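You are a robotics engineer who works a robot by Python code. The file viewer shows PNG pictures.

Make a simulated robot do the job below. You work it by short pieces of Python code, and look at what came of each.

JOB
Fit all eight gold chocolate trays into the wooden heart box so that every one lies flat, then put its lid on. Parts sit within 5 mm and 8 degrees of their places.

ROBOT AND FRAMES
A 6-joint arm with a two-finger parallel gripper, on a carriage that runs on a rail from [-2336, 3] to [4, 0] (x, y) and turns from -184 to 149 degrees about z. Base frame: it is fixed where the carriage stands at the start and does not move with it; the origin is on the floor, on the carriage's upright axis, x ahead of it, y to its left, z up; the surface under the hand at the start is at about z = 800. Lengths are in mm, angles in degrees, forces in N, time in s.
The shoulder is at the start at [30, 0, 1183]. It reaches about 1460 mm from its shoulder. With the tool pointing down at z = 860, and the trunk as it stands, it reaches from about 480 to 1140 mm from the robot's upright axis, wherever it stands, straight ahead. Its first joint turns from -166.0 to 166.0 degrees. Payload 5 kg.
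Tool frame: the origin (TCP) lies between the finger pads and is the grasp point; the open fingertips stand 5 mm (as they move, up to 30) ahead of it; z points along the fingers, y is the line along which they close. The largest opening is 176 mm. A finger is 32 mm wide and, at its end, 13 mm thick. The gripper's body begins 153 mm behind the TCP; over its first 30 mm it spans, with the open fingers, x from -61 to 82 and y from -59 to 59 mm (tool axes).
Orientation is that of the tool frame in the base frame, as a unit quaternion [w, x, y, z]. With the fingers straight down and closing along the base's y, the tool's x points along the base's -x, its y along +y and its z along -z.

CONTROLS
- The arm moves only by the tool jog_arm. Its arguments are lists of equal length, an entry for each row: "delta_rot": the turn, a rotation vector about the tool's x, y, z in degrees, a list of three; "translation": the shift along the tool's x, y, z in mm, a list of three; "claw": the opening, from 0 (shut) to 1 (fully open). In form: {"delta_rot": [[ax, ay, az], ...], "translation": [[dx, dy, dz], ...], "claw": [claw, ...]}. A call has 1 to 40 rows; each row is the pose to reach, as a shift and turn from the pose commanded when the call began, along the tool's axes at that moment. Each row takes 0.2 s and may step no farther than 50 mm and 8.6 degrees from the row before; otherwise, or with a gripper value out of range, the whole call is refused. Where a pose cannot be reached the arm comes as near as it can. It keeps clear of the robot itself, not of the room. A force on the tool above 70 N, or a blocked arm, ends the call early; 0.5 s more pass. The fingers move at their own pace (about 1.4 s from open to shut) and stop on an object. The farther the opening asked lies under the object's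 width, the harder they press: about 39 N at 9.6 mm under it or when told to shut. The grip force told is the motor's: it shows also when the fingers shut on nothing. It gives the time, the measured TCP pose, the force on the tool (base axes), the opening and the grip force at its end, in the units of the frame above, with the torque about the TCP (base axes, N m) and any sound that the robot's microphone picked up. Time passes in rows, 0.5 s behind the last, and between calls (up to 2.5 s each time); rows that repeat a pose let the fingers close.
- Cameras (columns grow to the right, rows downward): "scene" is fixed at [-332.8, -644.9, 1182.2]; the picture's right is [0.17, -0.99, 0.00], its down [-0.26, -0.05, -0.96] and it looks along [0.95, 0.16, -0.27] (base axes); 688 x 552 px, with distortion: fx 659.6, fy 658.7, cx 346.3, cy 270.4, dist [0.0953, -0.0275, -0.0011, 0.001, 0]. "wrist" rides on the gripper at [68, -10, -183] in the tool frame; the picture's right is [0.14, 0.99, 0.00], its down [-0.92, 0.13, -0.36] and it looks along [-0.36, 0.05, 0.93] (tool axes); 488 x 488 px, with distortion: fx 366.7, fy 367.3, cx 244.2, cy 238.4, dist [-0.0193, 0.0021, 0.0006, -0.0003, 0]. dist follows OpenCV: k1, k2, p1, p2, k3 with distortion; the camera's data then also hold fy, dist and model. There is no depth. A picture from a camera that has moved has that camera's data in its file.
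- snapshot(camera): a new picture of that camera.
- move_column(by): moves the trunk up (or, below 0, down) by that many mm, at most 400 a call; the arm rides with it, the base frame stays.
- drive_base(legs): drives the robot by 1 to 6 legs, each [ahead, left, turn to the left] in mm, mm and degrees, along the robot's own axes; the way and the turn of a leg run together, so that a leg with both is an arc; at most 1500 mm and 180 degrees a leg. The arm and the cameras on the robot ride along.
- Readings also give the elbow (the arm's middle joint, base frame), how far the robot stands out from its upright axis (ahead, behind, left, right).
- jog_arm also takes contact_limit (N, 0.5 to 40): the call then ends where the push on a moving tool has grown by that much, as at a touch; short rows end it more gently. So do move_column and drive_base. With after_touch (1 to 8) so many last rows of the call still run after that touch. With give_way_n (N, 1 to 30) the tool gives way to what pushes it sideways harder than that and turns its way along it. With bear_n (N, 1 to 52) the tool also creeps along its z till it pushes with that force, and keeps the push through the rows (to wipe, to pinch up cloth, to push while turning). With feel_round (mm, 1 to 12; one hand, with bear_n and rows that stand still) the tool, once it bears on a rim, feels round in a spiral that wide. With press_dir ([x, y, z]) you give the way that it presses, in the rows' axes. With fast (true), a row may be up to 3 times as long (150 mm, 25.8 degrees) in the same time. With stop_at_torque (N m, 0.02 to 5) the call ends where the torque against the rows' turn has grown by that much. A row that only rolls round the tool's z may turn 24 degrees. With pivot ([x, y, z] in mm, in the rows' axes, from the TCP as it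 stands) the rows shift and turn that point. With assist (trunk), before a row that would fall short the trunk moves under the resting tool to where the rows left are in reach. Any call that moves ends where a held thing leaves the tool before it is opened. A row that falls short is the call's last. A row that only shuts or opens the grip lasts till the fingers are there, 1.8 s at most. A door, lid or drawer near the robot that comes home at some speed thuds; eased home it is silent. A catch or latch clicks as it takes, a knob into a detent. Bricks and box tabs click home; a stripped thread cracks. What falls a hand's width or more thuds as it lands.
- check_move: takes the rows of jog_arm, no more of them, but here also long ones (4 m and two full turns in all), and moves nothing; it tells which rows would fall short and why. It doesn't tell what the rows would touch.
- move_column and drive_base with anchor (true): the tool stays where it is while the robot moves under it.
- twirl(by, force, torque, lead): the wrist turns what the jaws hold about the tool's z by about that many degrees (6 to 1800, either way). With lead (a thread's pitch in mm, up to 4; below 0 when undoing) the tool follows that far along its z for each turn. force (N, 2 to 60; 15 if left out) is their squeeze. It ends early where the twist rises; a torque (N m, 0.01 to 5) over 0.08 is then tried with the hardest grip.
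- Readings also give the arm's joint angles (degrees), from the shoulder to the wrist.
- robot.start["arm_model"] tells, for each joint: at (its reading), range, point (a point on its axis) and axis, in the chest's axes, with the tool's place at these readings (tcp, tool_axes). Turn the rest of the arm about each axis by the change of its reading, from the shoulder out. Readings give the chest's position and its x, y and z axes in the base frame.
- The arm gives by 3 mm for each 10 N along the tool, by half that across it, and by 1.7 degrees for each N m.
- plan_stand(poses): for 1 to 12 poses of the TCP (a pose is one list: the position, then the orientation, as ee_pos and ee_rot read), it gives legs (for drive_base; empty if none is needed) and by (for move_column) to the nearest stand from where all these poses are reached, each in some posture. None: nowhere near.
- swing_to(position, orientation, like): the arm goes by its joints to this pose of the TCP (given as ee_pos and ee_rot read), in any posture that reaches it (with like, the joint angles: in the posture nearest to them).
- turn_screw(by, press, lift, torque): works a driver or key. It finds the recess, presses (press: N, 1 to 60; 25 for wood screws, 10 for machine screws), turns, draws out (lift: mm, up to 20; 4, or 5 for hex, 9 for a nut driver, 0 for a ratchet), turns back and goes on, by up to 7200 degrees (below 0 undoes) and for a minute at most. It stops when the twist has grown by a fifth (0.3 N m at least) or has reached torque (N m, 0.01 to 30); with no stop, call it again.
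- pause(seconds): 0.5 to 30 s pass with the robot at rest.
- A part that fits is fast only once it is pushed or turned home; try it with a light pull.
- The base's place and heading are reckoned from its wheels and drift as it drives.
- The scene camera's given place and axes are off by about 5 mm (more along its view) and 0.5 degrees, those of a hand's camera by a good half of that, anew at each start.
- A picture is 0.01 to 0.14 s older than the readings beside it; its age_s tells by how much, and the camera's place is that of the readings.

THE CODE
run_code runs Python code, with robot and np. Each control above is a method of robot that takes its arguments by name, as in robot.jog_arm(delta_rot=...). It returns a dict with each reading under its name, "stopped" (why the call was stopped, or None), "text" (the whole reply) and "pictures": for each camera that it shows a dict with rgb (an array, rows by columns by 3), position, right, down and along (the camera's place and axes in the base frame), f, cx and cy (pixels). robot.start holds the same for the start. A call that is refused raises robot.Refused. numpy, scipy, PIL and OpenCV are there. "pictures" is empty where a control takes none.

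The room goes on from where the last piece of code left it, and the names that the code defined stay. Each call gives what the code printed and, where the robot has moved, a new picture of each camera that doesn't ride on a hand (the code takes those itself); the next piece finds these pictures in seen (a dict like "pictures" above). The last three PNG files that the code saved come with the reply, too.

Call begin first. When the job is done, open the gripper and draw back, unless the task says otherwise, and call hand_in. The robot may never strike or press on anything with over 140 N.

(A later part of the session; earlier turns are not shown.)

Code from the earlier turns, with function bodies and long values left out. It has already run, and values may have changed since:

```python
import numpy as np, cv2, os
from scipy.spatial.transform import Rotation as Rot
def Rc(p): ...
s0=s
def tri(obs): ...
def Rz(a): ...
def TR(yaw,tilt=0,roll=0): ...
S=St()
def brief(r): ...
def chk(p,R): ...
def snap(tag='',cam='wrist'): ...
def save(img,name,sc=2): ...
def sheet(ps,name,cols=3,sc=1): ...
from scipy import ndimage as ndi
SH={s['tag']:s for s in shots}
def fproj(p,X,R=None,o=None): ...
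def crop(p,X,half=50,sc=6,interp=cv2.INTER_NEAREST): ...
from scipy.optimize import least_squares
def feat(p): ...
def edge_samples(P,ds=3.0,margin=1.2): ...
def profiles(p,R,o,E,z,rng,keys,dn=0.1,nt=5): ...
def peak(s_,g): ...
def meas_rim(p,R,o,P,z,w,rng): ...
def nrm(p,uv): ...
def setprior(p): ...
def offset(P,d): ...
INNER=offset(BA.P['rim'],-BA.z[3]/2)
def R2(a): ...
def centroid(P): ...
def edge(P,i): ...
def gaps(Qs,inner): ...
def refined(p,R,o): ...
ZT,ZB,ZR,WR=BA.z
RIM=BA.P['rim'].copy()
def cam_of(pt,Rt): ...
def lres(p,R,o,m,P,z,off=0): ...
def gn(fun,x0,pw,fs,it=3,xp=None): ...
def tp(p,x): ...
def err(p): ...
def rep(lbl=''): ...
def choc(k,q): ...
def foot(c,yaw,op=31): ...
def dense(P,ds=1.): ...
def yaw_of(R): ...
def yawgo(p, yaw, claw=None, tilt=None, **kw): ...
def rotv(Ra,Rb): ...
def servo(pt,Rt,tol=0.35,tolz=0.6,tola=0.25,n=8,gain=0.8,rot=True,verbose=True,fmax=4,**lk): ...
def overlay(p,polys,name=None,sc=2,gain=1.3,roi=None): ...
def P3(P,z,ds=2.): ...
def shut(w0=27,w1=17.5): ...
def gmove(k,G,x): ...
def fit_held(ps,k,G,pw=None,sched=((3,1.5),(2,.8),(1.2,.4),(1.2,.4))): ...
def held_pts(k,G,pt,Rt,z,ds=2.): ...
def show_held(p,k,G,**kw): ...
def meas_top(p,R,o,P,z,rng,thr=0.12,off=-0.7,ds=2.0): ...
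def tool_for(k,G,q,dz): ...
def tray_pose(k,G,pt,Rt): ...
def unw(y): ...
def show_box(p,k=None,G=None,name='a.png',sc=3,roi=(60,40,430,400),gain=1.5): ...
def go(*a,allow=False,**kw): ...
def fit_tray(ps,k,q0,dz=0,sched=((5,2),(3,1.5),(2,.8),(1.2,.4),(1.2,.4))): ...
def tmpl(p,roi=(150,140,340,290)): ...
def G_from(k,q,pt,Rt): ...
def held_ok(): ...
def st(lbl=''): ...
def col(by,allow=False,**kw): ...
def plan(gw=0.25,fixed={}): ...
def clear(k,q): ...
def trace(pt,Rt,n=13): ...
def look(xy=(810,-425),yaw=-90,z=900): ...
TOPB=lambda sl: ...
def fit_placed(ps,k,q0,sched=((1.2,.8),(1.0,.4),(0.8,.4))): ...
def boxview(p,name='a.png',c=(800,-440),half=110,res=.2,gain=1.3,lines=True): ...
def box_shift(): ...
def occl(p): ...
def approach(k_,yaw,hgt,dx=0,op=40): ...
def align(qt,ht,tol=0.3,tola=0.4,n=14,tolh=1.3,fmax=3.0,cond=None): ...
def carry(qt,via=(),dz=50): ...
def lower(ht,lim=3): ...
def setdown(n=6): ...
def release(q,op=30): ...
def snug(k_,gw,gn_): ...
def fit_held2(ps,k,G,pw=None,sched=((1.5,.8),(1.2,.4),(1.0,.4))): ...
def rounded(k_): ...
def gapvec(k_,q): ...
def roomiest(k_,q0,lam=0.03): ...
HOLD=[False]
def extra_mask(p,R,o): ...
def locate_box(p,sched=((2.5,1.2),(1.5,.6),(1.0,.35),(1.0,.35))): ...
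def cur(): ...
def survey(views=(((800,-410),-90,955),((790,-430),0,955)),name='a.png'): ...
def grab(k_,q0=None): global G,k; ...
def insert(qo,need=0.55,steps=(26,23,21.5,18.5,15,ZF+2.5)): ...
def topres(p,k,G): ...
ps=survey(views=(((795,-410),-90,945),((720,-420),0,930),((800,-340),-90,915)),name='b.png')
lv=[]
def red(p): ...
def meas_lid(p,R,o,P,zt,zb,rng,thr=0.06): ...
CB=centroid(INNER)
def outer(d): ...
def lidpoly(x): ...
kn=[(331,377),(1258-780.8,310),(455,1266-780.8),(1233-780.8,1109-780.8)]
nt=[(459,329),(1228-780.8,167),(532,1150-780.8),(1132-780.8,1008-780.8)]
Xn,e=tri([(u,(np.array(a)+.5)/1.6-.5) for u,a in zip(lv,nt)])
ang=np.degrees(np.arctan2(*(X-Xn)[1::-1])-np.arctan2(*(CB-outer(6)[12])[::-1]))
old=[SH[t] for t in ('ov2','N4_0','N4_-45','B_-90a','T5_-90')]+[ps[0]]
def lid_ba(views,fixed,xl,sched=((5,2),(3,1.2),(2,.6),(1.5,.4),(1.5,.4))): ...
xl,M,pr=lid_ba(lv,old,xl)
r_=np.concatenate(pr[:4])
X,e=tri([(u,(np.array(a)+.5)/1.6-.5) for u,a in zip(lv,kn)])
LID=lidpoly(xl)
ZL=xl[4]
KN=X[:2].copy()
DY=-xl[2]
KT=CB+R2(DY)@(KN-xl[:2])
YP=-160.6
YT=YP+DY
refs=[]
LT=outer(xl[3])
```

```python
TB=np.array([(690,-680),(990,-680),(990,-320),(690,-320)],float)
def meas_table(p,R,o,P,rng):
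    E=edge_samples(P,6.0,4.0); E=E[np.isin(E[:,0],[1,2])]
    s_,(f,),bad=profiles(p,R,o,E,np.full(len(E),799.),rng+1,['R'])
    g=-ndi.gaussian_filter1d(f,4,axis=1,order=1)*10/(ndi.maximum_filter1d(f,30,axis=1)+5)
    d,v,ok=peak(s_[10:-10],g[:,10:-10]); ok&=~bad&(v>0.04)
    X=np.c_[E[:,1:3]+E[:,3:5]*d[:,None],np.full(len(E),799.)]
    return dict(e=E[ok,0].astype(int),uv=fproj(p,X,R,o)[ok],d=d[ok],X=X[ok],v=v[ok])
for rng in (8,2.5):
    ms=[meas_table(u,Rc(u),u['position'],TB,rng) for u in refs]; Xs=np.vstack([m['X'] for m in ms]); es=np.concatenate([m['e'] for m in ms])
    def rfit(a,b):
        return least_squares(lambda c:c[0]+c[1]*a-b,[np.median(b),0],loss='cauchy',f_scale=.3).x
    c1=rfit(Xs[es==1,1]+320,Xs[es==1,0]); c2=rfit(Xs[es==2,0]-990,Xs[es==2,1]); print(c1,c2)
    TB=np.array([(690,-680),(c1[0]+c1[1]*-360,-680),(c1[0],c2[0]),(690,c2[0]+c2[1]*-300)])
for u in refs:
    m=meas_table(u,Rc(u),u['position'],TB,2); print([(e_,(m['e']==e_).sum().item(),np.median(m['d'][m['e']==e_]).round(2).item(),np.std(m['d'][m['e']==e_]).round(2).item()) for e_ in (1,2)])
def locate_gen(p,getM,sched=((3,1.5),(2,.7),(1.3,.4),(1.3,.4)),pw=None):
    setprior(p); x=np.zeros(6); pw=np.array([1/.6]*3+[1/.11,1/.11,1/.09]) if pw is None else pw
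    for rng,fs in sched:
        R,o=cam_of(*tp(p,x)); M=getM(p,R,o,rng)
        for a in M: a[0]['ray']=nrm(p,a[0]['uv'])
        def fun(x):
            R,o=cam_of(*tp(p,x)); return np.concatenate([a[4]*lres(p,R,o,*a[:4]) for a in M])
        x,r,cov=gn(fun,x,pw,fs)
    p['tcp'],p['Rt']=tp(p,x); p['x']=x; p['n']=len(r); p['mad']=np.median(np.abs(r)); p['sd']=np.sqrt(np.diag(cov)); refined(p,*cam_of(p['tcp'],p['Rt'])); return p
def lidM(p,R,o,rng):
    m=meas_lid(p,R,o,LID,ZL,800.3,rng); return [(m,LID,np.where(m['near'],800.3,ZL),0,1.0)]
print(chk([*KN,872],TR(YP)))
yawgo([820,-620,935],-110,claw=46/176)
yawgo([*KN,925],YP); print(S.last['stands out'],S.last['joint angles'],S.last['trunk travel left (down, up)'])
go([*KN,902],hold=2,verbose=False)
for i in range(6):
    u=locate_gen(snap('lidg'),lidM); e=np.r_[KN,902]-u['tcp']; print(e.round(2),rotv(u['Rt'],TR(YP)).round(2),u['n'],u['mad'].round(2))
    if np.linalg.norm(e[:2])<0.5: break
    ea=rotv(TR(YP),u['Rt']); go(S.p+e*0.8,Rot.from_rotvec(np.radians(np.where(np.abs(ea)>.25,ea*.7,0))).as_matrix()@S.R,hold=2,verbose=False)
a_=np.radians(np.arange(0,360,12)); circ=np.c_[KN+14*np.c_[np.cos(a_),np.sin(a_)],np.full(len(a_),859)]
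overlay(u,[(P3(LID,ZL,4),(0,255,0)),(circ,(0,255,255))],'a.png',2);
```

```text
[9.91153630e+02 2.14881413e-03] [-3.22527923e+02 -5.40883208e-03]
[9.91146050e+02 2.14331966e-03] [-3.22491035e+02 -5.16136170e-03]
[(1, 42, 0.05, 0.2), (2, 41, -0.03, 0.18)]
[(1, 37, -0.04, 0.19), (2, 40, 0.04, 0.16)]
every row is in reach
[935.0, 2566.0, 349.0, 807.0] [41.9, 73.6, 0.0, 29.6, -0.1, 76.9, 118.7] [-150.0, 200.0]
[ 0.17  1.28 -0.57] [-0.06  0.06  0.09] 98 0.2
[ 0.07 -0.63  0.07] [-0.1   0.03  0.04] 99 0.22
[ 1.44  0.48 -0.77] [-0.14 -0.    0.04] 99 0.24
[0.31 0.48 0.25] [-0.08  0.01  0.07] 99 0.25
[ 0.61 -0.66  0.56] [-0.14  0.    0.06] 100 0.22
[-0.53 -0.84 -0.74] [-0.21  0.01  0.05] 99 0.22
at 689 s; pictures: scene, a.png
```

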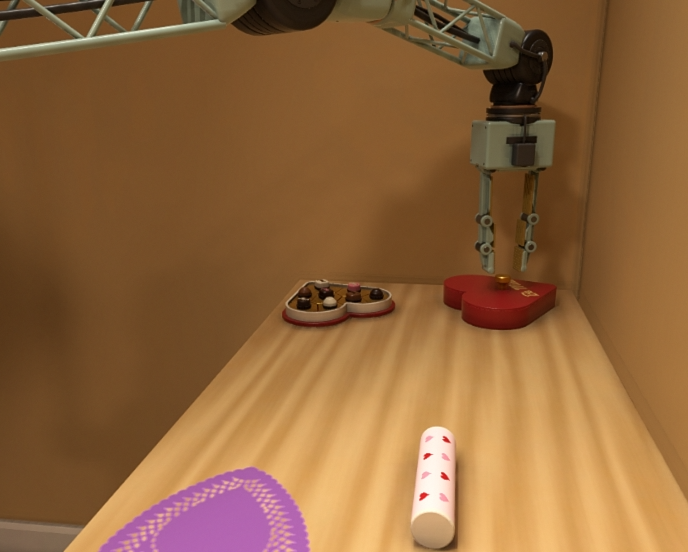

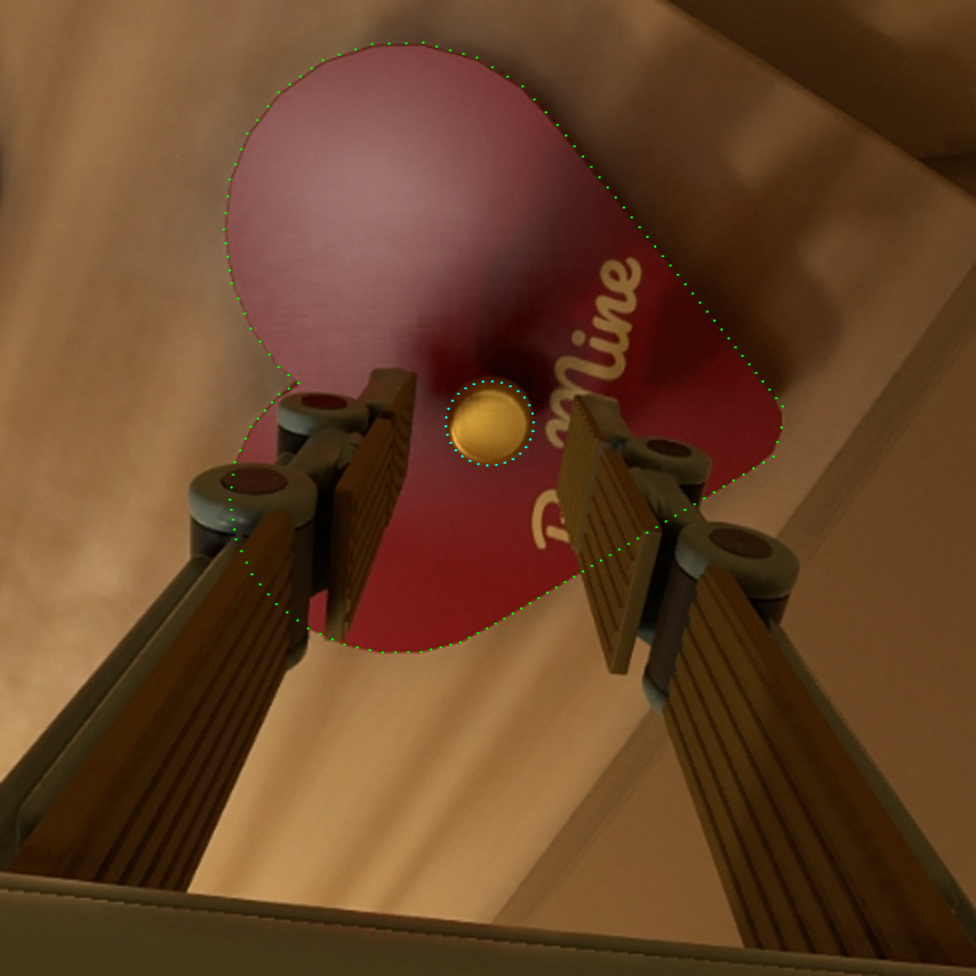

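```python
col(871.5-u['tcp'][2],contact_limit=5); ug=locate_gen(snap('lidg'),lidM); print(ug['tcp'].round(2),ug['n'],ug['mad'].round(2))
shut(30,17)
u1=locate_gen(snap('lidshut'),lidM); print(u1['tcp'].round(2),rotv(u1['Rt'],ug['Rt']).round(2),u1['mad'].round(2))
def lmove(Gl,x):
    c=np.r_[KN,856.]; Rd=Rot.from_rotvec(np.radians(x[3:6])).as_matrix(); return c+x[:3]+Rd@(Gl[0]-c),Rd@Gl[1]
def fit_lid(p,Gl,pw=np.array([1/1.5,1/1.5,1/.5,1/2,1/2,1/2.])):
    x=np.zeros(6)
    for rng,fs in ((3,1.5),(2,.7),(1.3,.4),(1.3,.4)):
        R,o=cam_of(*lmove(Gl,x)); M=lidM(p,R,o,rng); M[0][0]['ray']=nrm(p,M[0][0]['uv'])
        x,r,cov=gn(lambda x:lres(p,*cam_of(*lmove(Gl,x)),*M[0][:4]),x,pw,fs)
    print('  lid fit',x.round(2),'sd',np.sqrt(np.diag(cov)).round(2),len(r),np.median(np.abs(r)).round(2)); return x
GL0=(ug['tcp'].copy(),ug['Rt'].copy()); x1=fit_lid(u1,GL0)
col(7); S.last=r=robot.pause(seconds=2); print(r['mean force'],r['moment'],r['opening'],r['finger_force'])
u2=snap('lidlift'); x2=fit_lid(u2,GL0)
S.last=robot.pause(seconds=4); u3=snap('lidlift'); x3=fit_lid(u3,GL0)
def show_lid(p,Gl,**kw):
    q_=dict(p); refined(q_,*cam_of(*Gl)); return overlay(q_,[(P3(LID,ZL,4),(0,255,0))],**kw)
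show_lid(u3,lmove(GL0,x3),name='a.png');
```

```text
[ 849.45 -736.66  870.98] 96 0.16
  ask 26.8 open 27.7 gf 1.5 [0.0, 0.28, 0.04]
  ask 23.6 open 27.7 gf 11.7 [0.11, -0.19, -0.19]
  ask 20.4 open 27.7 gf 21.4 [0.05, 0.16, 0.0]
  ask 17.2 open 27.7 gf 37.4 [0.38, 0.01, -0.07]
[ 849.33 -736.33  870.88] [ 0.01  0.03 -0.02] 0.14
  lid fit [-0.07  1.01 -0.2  -0.71  0.03  0.17] sd [0.1  0.2  0.11 0.2  0.11 0.06] 99 0.11
[-0.21, 0.31, -1.15] [-0.02, -0.03, 0.01] 27.7 38.1
  lid fit [-0.11  0.92 -0.17 -0.6   0.02  0.11] sd [0.1  0.19 0.11 0.2  0.11 0.06] 99 0.14
  lid fit [-0.11  0.91 -0.17 -0.59  0.01  0.1 ] sd [0.1  0.19 0.11 0.19 0.11 0.06] 99 0.1
at 702 s; pictures: scene, a.png
```

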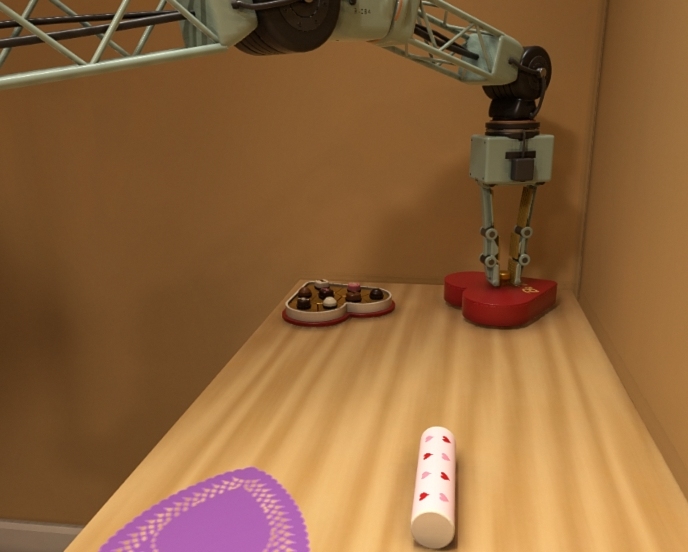

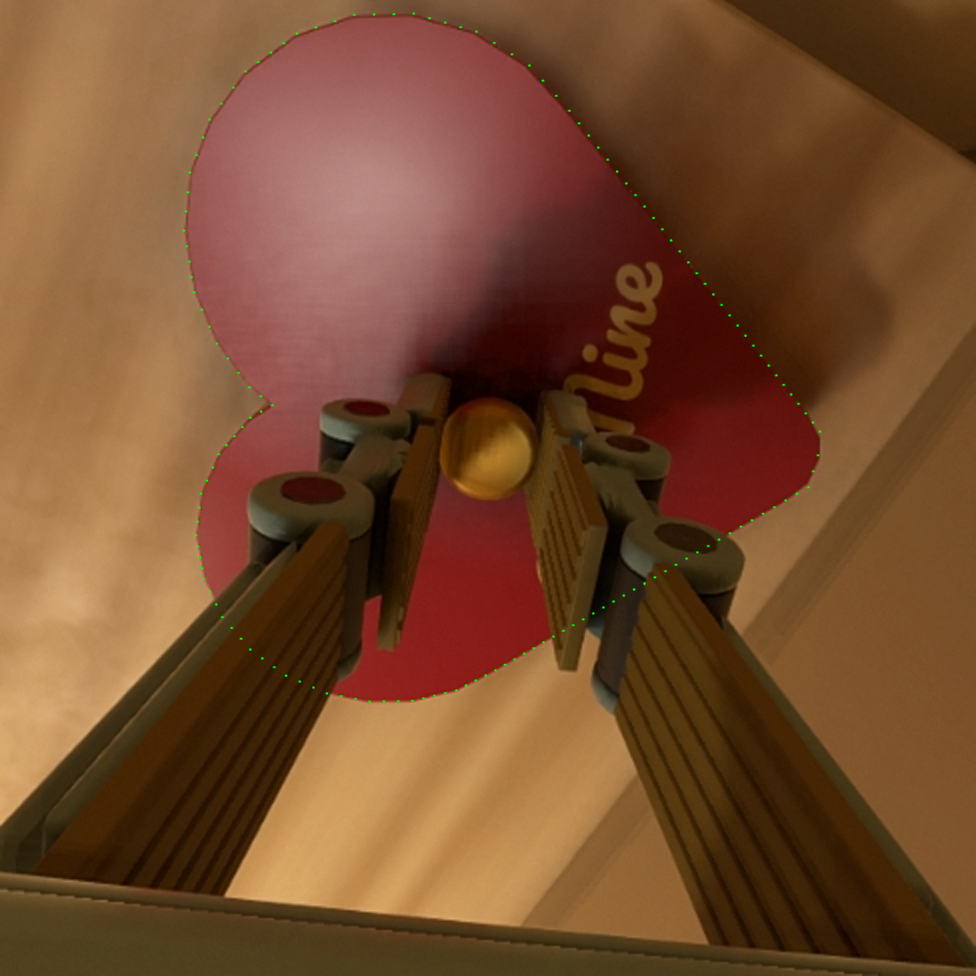

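```python
GL=(u1['tcp'].copy(),u1['Rt'].copy())
def lid_tool(dz,dxy=(0,0)):
    Rq=Rz(DY); return np.r_[CB+dxy,0]+Rq@(GL[0]-np.r_[xl[:2],0])+[0,0,dz],Rq@GL[1]
def lid_pose(p):
    Rq=p['Rt']@GL[1].T; c=p['tcp']+Rq@(np.r_[xl[:2],800.]-GL[0]); return np.r_[c[:2]-CB,np.degrees(np.arctan2(Rq[1,0],Rq[0,0]))-DY],c[2]-800,Rq[:2,2]*57.3
def lidmask(p):
    m=occl(p); uv=fproj(p,P3(LID,ZL,3),*cam_of(*GL)); mm=np.zeros_like(m); cv2.fillPoly(mm,[np.round(uv).astype(np.int32)],1); return m|cv2.dilate(mm,np.ones((7,7)))
def tableM(p,R,o,rng): return [(meas_table(p,R,o,TB,rng),TB,799.,0,1.0)]
def rimM(p,R,o,rng):
    m=meas_rim(p,R,o,RIM,ZR,WR,rng); return [(m,RIM,ZR,m['side']*WR/2,1.0)]
def lcur(M=tableM,lbl=None):
    p=snap('lid'); p['occ']=lidmask(p); locate_gen(p,M); q,h_,tl=lid_pose(p)
    if lbl: print(lbl,'err',q.round(2),'h',round(h_,2),'tilt',tl.round(2),'resid',p['x'].round(2),'sd',p['sd'][:3].round(2),p['n'],round(p['mad'],2),'F',S.last.get('mean force'))
    return p,q,h_,tl
z=GL[0][2]+53
go([S.p[0],S.p[1],z],step=8,hold=1,verbose=False); held_ok()
go([825,-660,z],step=12,verbose=False); held_ok()
yawgo([815,-620,z],YT,step=12,astep=4); held_ok()
pt,Rt=lid_tool(53,(10,-55))
go(pt,Rt,step=12,hold=2,verbose=False); held_ok()
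p,q,h_,tl=lcur(tableM,'table'); p_=locate_gen(dict(p),rimM); print('rim',lid_pose(p_),p_['n'],p_['mad'],p_['sd'].round(2))
fit_lid(p,GL0)
overlay(p,[(P3(RIM,ZR,4),(255,0,255)),(P3(TB,799,8),(0,255,255))],'a.png',2);
```

```text
table err [  7.22 -55.64   0.19] h 54.25 tilt [ 0.1  -0.05] resid [-0.07  0.48  0.13  0.03  0.03 -0.01] sd [0.43 0.31 0.5 ] 58 0.11 F [0.1, 0.37, -1.58]
rim (array([  7.37007157, -55.70299423,   0.13080375]), np.float64(54.26432654770872), array([ 0.08857201, -0.05020974])) 70 0.07223257786113219 [0.33 0.26 0.55 0.1  0.1  0.06]
Traceback (most recent call last):
  File "code64", line 23, in <module>
    fit_lid(p,GL0)
    ~~~~~~~^^^^^^^
  File "code63", line 10, in fit_lid
    R,o=cam_of(*lmove(Gl,x)); M=lidM(p,R,o,rng); M[0][0]['ray']=nrm(p,M[0][0]['uv'])
                                                                ~~~^^^^^^^^^^^^^^^^^
  File "code12", line 78, in nrm
    def nrm(p,uv): return np.c_[cv2.undistortPoints(np.array(uv,float).reshape(-1,1,2),K(p),np.array(p['dist'],float)).reshape(-1,2),np.ones(len(uv))]
                                ~~~~~~~~~~~~~~~~~~~^^^^^^^^^^^^^^^^^^^^^^^^^^^^^^^^^^^^^^^^^^^^^^^^^^^^^^^^^^^^^^^^^^^
cv2.error: OpenCV(4.12.0) /io/opencv/modules/calib3d/src/undistort.dispatch.cpp:347: error: (-215:Assertion failed) CV_IS_MAT(_src) && CV_IS_MAT(_dst) && (_src->rows == 1 || _src->cols == 1) && (_dst->rows == 1 || _dst->cols == 1) && _src->cols + _src->rows - 1 == _dst->rows + _dst->cols - 1 && (CV_MAT_TYPE(_src->type) == CV_32FC2 || CV_MAT_TYPE(_src->type) == CV_64FC2) && (CV_MAT_TYPE(_dst->type) == CV_32FC2 || CV_MAT_TYPE(_dst->type) == CV_64FC2) in function 'cvUndistortPointsInternal'
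at 714 s; pictures: scene
```

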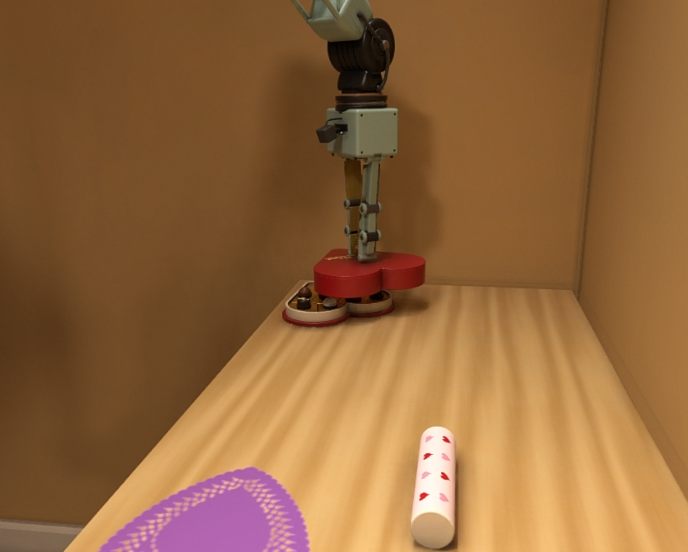

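```python
fit_lid(snap('l'),GL0)
def lalign(ht,tol=0.35,n=14):
    for i in range(n+1):
        p,q,h_,tl=lcur(); ok=np.linalg.norm(q[:2])<tol and abs(q[2])<0.25 and np.linalg.norm(tl)<0.35
        if ok or i==n: break
        g=0.9 if np.linalg.norm(q[:2])>1.3 else 0.5; d=np.r_[-q[:2]*g,(ht-h_)*.5 if abs(ht-h_)>1 else 0]; rv=np.zeros(3)
        if abs(q[2])>0.22: rv[2]=-0.5*q[2]
        if np.linalg.norm(tl)>0.28: rv[:2]=0.6*np.array([tl[1],-tl[0]])
        r=go(S.p+d,Rot.from_rotvec(np.radians(rv)).as_matrix()@S.R,step=12,hold=2,verbose=False); held_ok()
        assert np.linalg.norm(np.array(r['mean force'])-[0,0,-1.3])<3, r['mean force']
    print('lalign',i,ok,q.round(2),round(h_,2),tl.round(2),p['n'],round(p['mad'],2),p['x'].round(2)); return p,q,h_,tl
pt,Rt=lid_tool(53); go(pt+[2.5,.5,0],Rt,step=12,hold=2,verbose=False)
p,q,h_,tl=lalign(53,0.7)
col(29-h_,contact_limit=2.5); p,q,h_,tl=lalign(29)
fit_lid(snap('l'),GL0)
overlay(p,[(P3(LT,ZL+h_,4),(0,255,0)),(P3(TB,799,8),(0,255,255))],'a.png',2)
sc=robot.snapshot(camera='scene')['pictures']['scene']; save(sc['rgb'][235:345,265:415],'b.png',7)
```

```text
lid fit [-0.1   0.19  0.25  0.26 -0.07 -0.1 ] sd [0.1  0.2  0.11 0.2  0.11 0.06] 99 0.14
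lalign 0 True [0.05 0.29 0.11] 52.77 [ 0.02 -0.11] 84 0.09 [-0.32  0.53 -0.14  0.09  0.06 -0.08]
lalign 0 True [0.06 0.02 0.11] 29.95 [ 0.09 -0.05] 77 0.11 [ 0.17 -0.07  0.12  0.06 -0.02 -0.06]
  lid fit [-0.11  0.43  0.12  0.   -0.04 -0.02] sd [0.1  0.19 0.11 0.19 0.11 0.05] 102 0.11
at 718 s; pictures: scene, a.png, b.png
```

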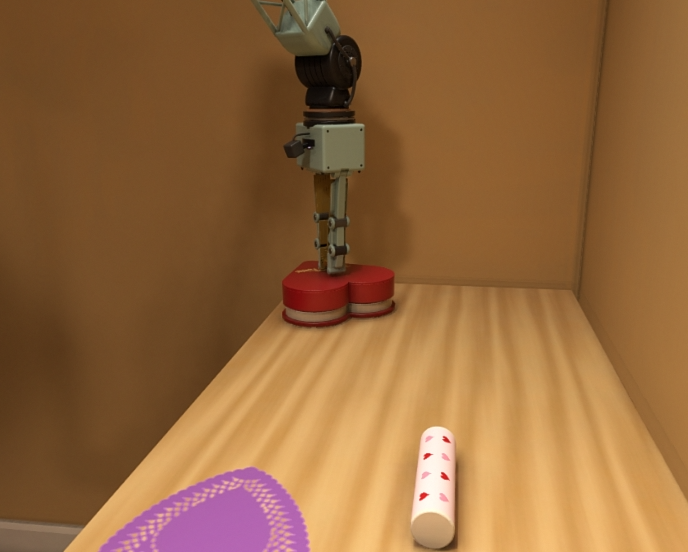

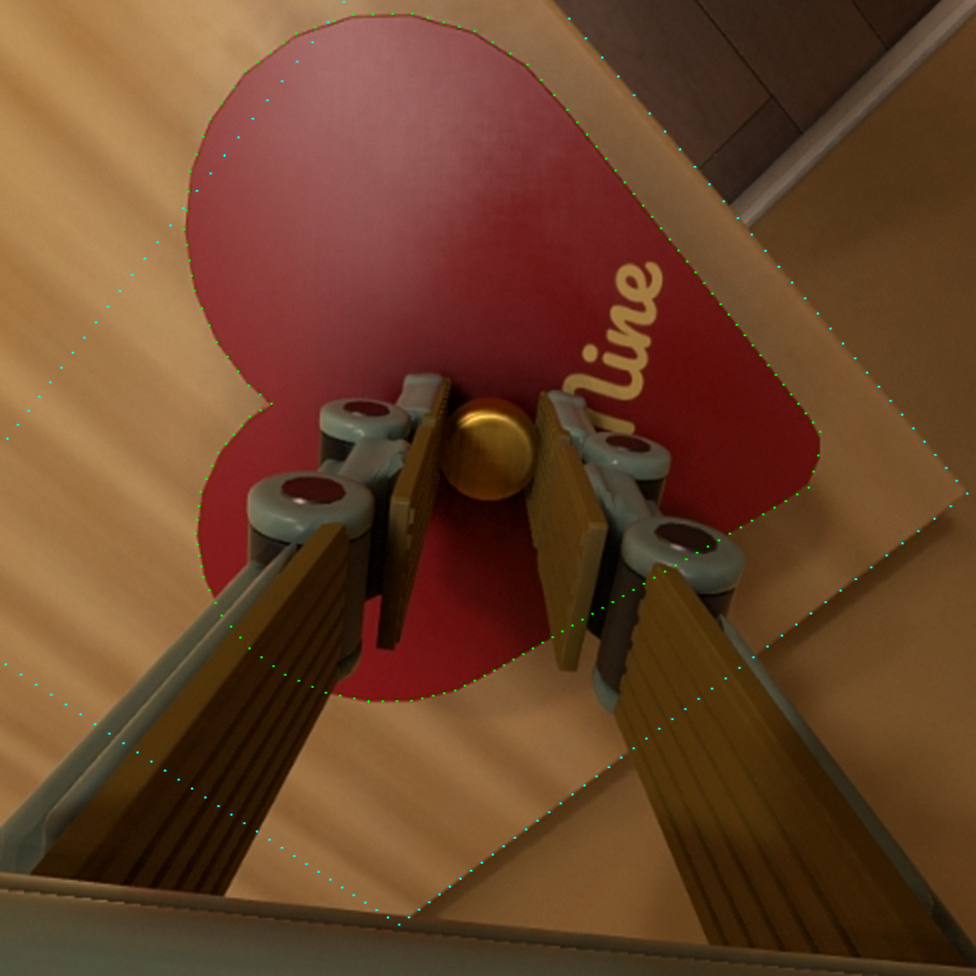

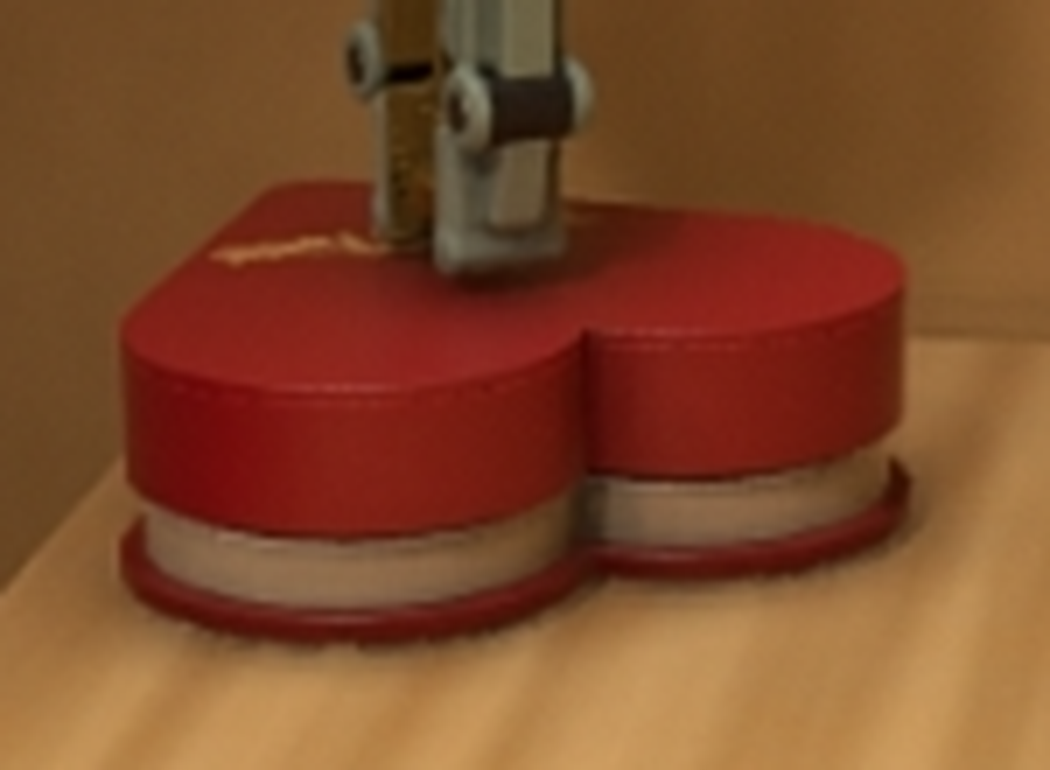

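```python
for ht in (26,22,18,13,9,6,3):
    r=col(ht-h_,contact_limit=3,allow=True); S.last=robot.pause(seconds=0.7)
    p,q,h_,tl=lcur(lbl=str(ht))
    if r['stopped'] or S.last['mean force'][2]>1.5: print('touch',r['stopped']); break
fit_lid(snap('l'),GL0)
sc=robot.snapshot(camera='scene')['pictures']['scene']; save(sc['rgb'][235:345,265:415],'b.png',7)
```

```text
26 err [ 0.54 -0.12  0.12] h 24.83 tilt [ 0.04 -0.08] resid [ 0.2   0.75  0.31  0.12 -0.02 -0.07] sd [0.45 0.19 0.5 ] 74 0.11 F [-0.03, -0.03, -1.17]
22 err [ 0.75 -0.19  0.13] h 22.65 tilt [ 0.15 -0.11] resid [-0.77  0.75 -0.48  0.1   0.11 -0.05] sd [0.45 0.19 0.49] 74 0.07 F [0.03, -0.14, -1.03]
18 err [0.75 0.03 0.11] h 17.42 tilt [ 0.06 -0.09] resid [ 0.22  0.59  0.31  0.09 -0.02 -0.08] sd [0.45 0.19 0.49] 69 0.07 F [-0.24, 0.09, -1.14]
13 err [0.19 0.09 0.11] h 13.19 tilt [ 0.08 -0.08] resid [-0.11  0.77  0.07  0.08  0.03 -0.06] sd [0.45 0.18 0.49] 67 0.08 F [0.22, 0.23, -1.27]
9 err [-0.04  0.15  0.08] h 9.25 tilt [ 0.07 -0.05] resid [ 0.35 -0.34  0.23  0.05 -0.03 -0.1 ] sd [0.45 0.18 0.48] 65 0.08 F [-0.54, 0.02, 0.06]
touch the force on the tool changed by as much as was asked; the commanded pose is now the measured one
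  lid fit [-0.11  0.45  0.03 -0.14 -0.09 -0.05] sd [0.09 0.18 0.1  0.18 0.11 0.05] 102 0.1
at 726 s; pictures: scene, b.png
```

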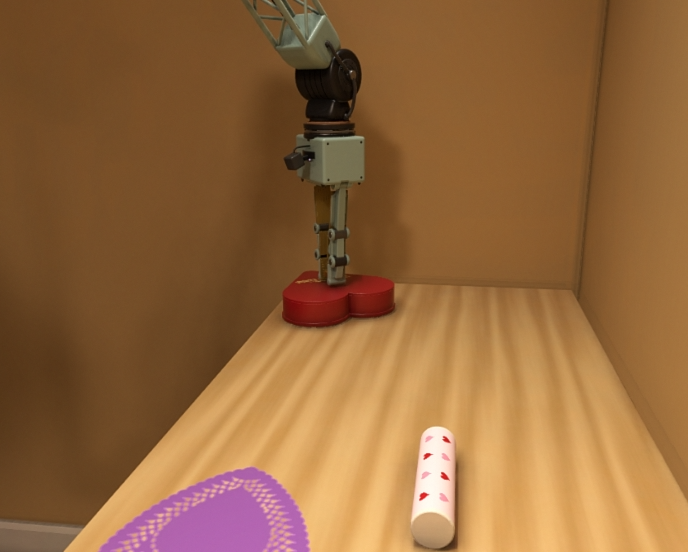

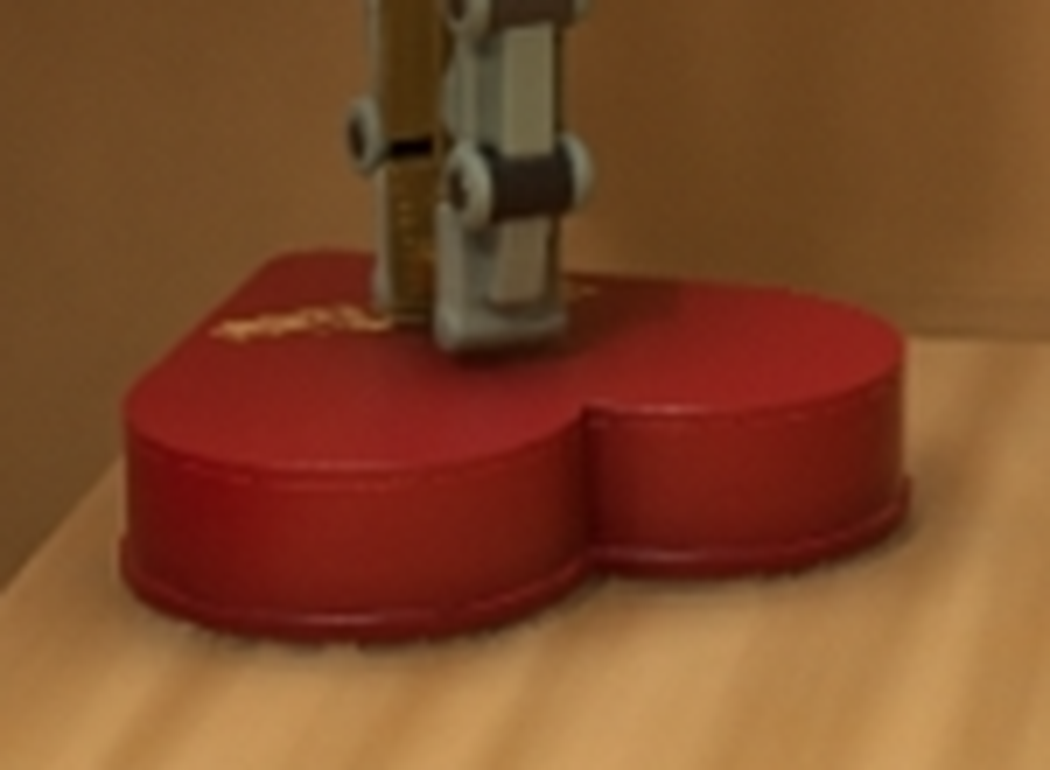

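```python
for i in range(5):
    col(-1.3); S.last=robot.pause(seconds=0.7); p,q,h_,tl=lcur(lbl='press')
    if S.last['mean force'][2]>13: break
f_=S.last['mean force'][2]
col(max(0,(f_-1)/3.3)); S.last=robot.pause(seconds=0.7); lcur(lbl='eased')
go(claw=25/176,hold=1,verbose=False); r=go(claw=44/176,hold=3); print(r['mean force'])
col(50)
go(S.p+[0,0,25],claw=1.0,hold=5,verbose=False)
fin=[]
for pos,yaw in [((740,-400,950),-45),((800,-300,935),-90),((760,-620,935),60)]:
    yawgo(pos,yaw); go(hold=3,verbose=False); u=snap('final'); setprior(u); refined(u,*cam_of(u['cmd_p'],u['cmd_R'])); fin.append(u)
sheet([overlay(u,[(P3(LT,ZL+9.1,6),(0,255,0))],None,2,1.5) for u in fin],'a.png',3,0.66)
```

```text
press err [-0.02  0.17  0.08] h 9.18 tilt [-0.02 -0.07] resid [ 0.26 -0.25  0.17  0.04 -0.02 -0.09] sd [0.45 0.18 0.48] 65 0.1 F [0.04, -0.02, 2.69]
press err [-0.02  0.16  0.08] h 9.18 tilt [-0.02 -0.06] resid [ 0.26 -0.24  0.18  0.04 -0.02 -0.1 ] sd [0.45 0.18 0.48] 65 0.1 F [-0.08, 0.28, 4.79]
press err [-0.02  0.17  0.09] h 9.17 tilt [-0.02 -0.06] resid [ 0.25 -0.24  0.17  0.04 -0.02 -0.09] sd [0.45 0.18 0.48] 65 0.1 F [-0.92, 0.45, 7.16]
press err [-0.    0.14  0.08] h 9.19 tilt [-0.02 -0.05] resid [ 0.27 -0.25  0.18  0.04 -0.02 -0.1 ] sd [0.45 0.18 0.48] 65 0.07 F [-0.98, 0.44, 12.0]
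press err [0.01 0.13 0.08] h 9.19 tilt [-0.03 -0.04] resid [ 0.27 -0.26  0.18  0.04 -0.02 -0.09] sd [0.45 0.18 0.48] 65 0.1 F [-1.36, 0.71, 14.15]
eased err [0.   0.12 0.08] h 9.19 tilt [-0.03 -0.04] resid [ 0.27 -0.26  0.18  0.03 -0.02 -0.09] sd [0.45 0.18 0.48] 65 0.07 F [-0.37, 0.07, 4.87]
t=735.9 pos=[812.5, -427.3, 879.9] yaw=-53.59 zax=[0.0045, -0.0, -1.0] F=[-0.6, 0.0, -1.0] M=[-0.04, 0.01, 0.01] open=44.2 gf=0.0 stop=None
[0.16, 0.02, 0.07]
at 749 s; pictures: scene, a.png
```

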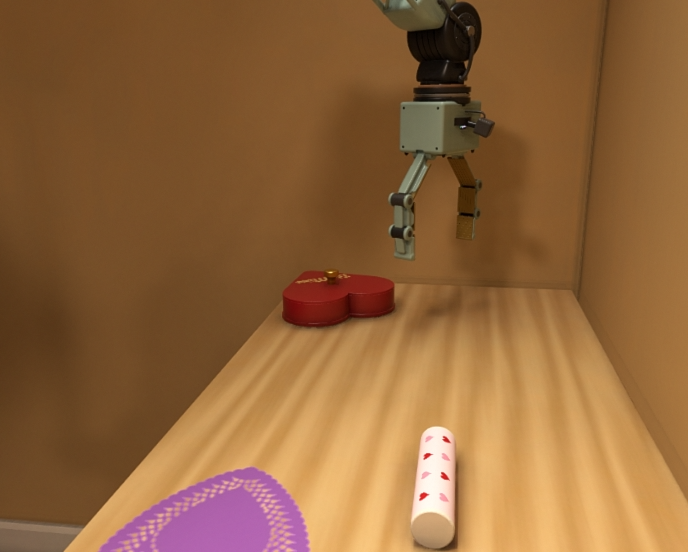

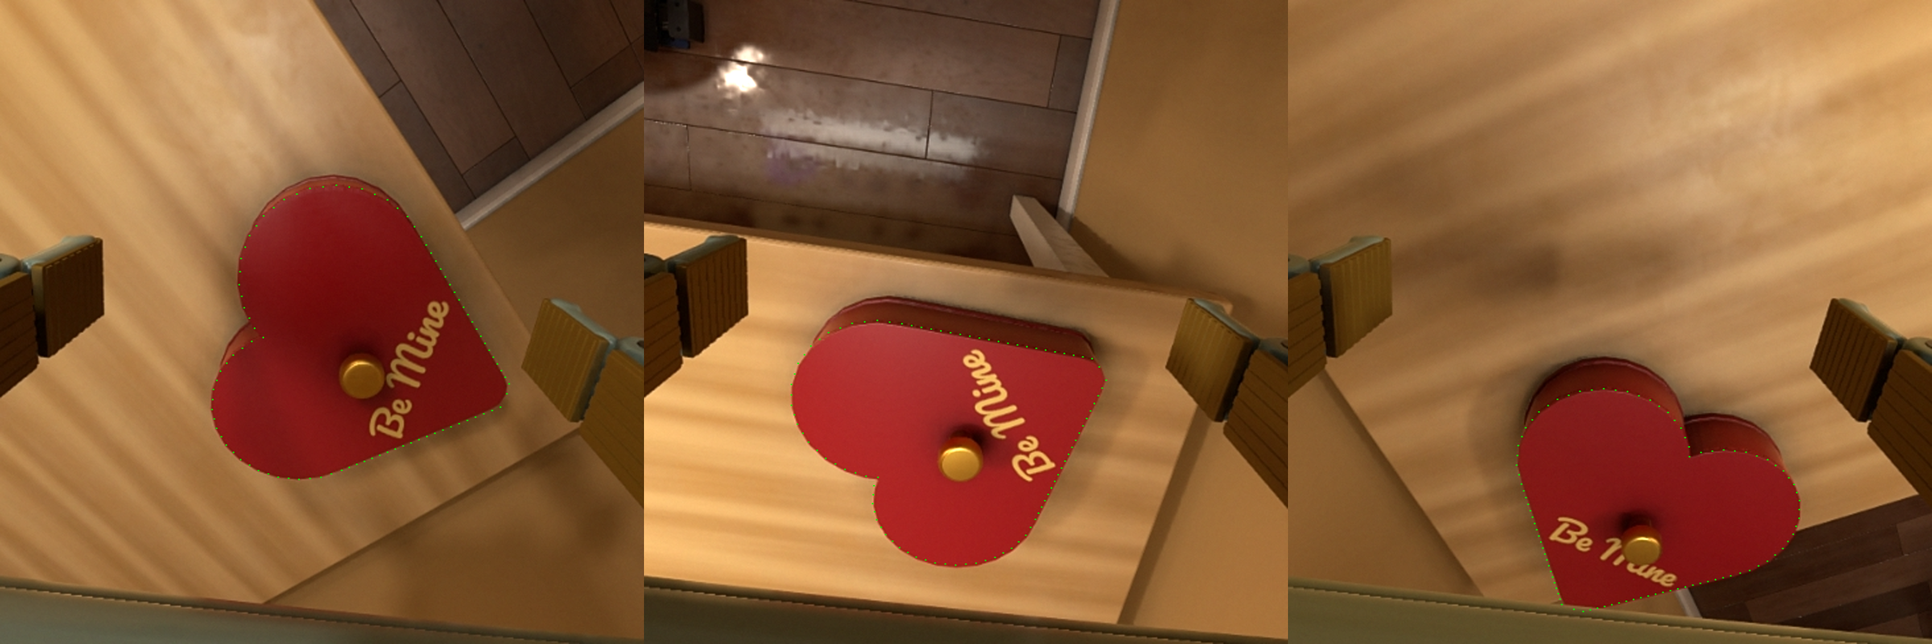

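```python
yawgo([450,-600,1070],0,claw=1.0)
sc=robot.snapshot(camera='scene')['pictures']['scene']; save(sc['rgb'][245:345,265:415],'b.png',7)
print(brief(S.last))
```

```text
t=751.7 pos=[447.8, -598.6, 1074.2] yaw=0.00 zax=[0.002, 0.004, -1.0] F=[-0.4, -0.5, 1.1] M=[0.03, -0.01, -0.01] open=175.8 gf=0.0 stop=None
at 752 s; pictures: scene, b.png
```

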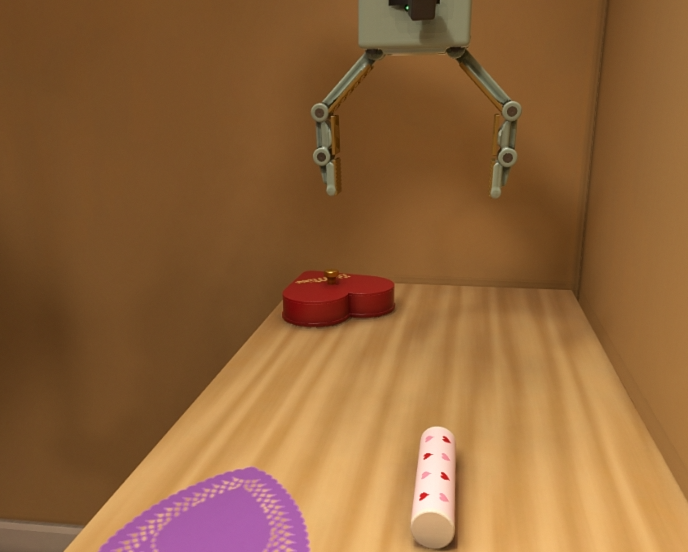

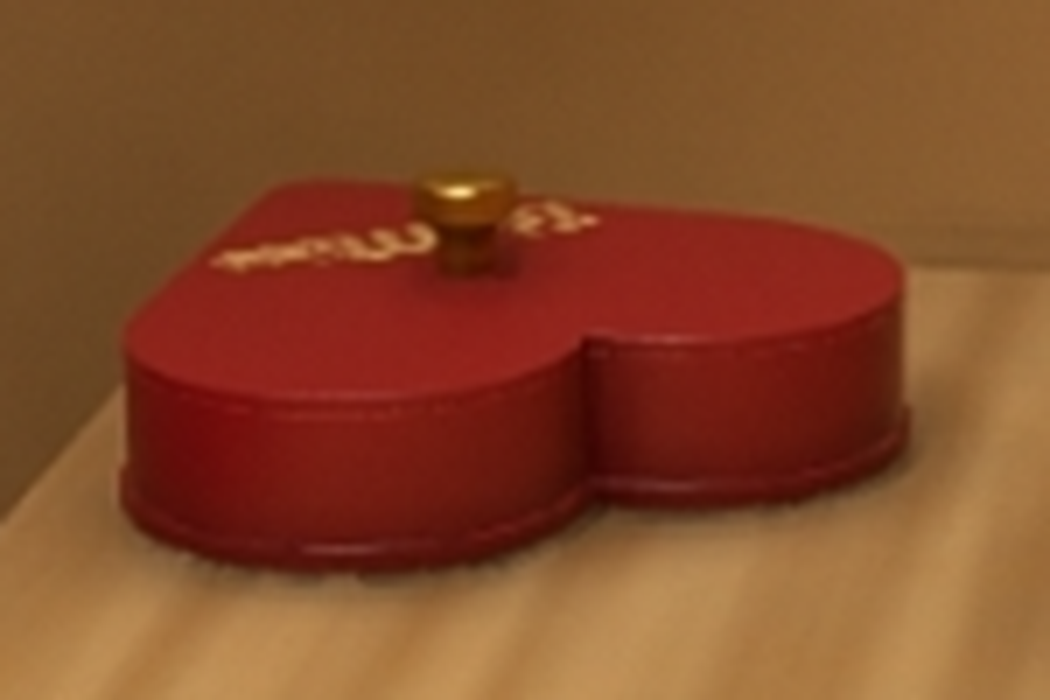

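Request:
hand_in()

```text
Handed in.
```

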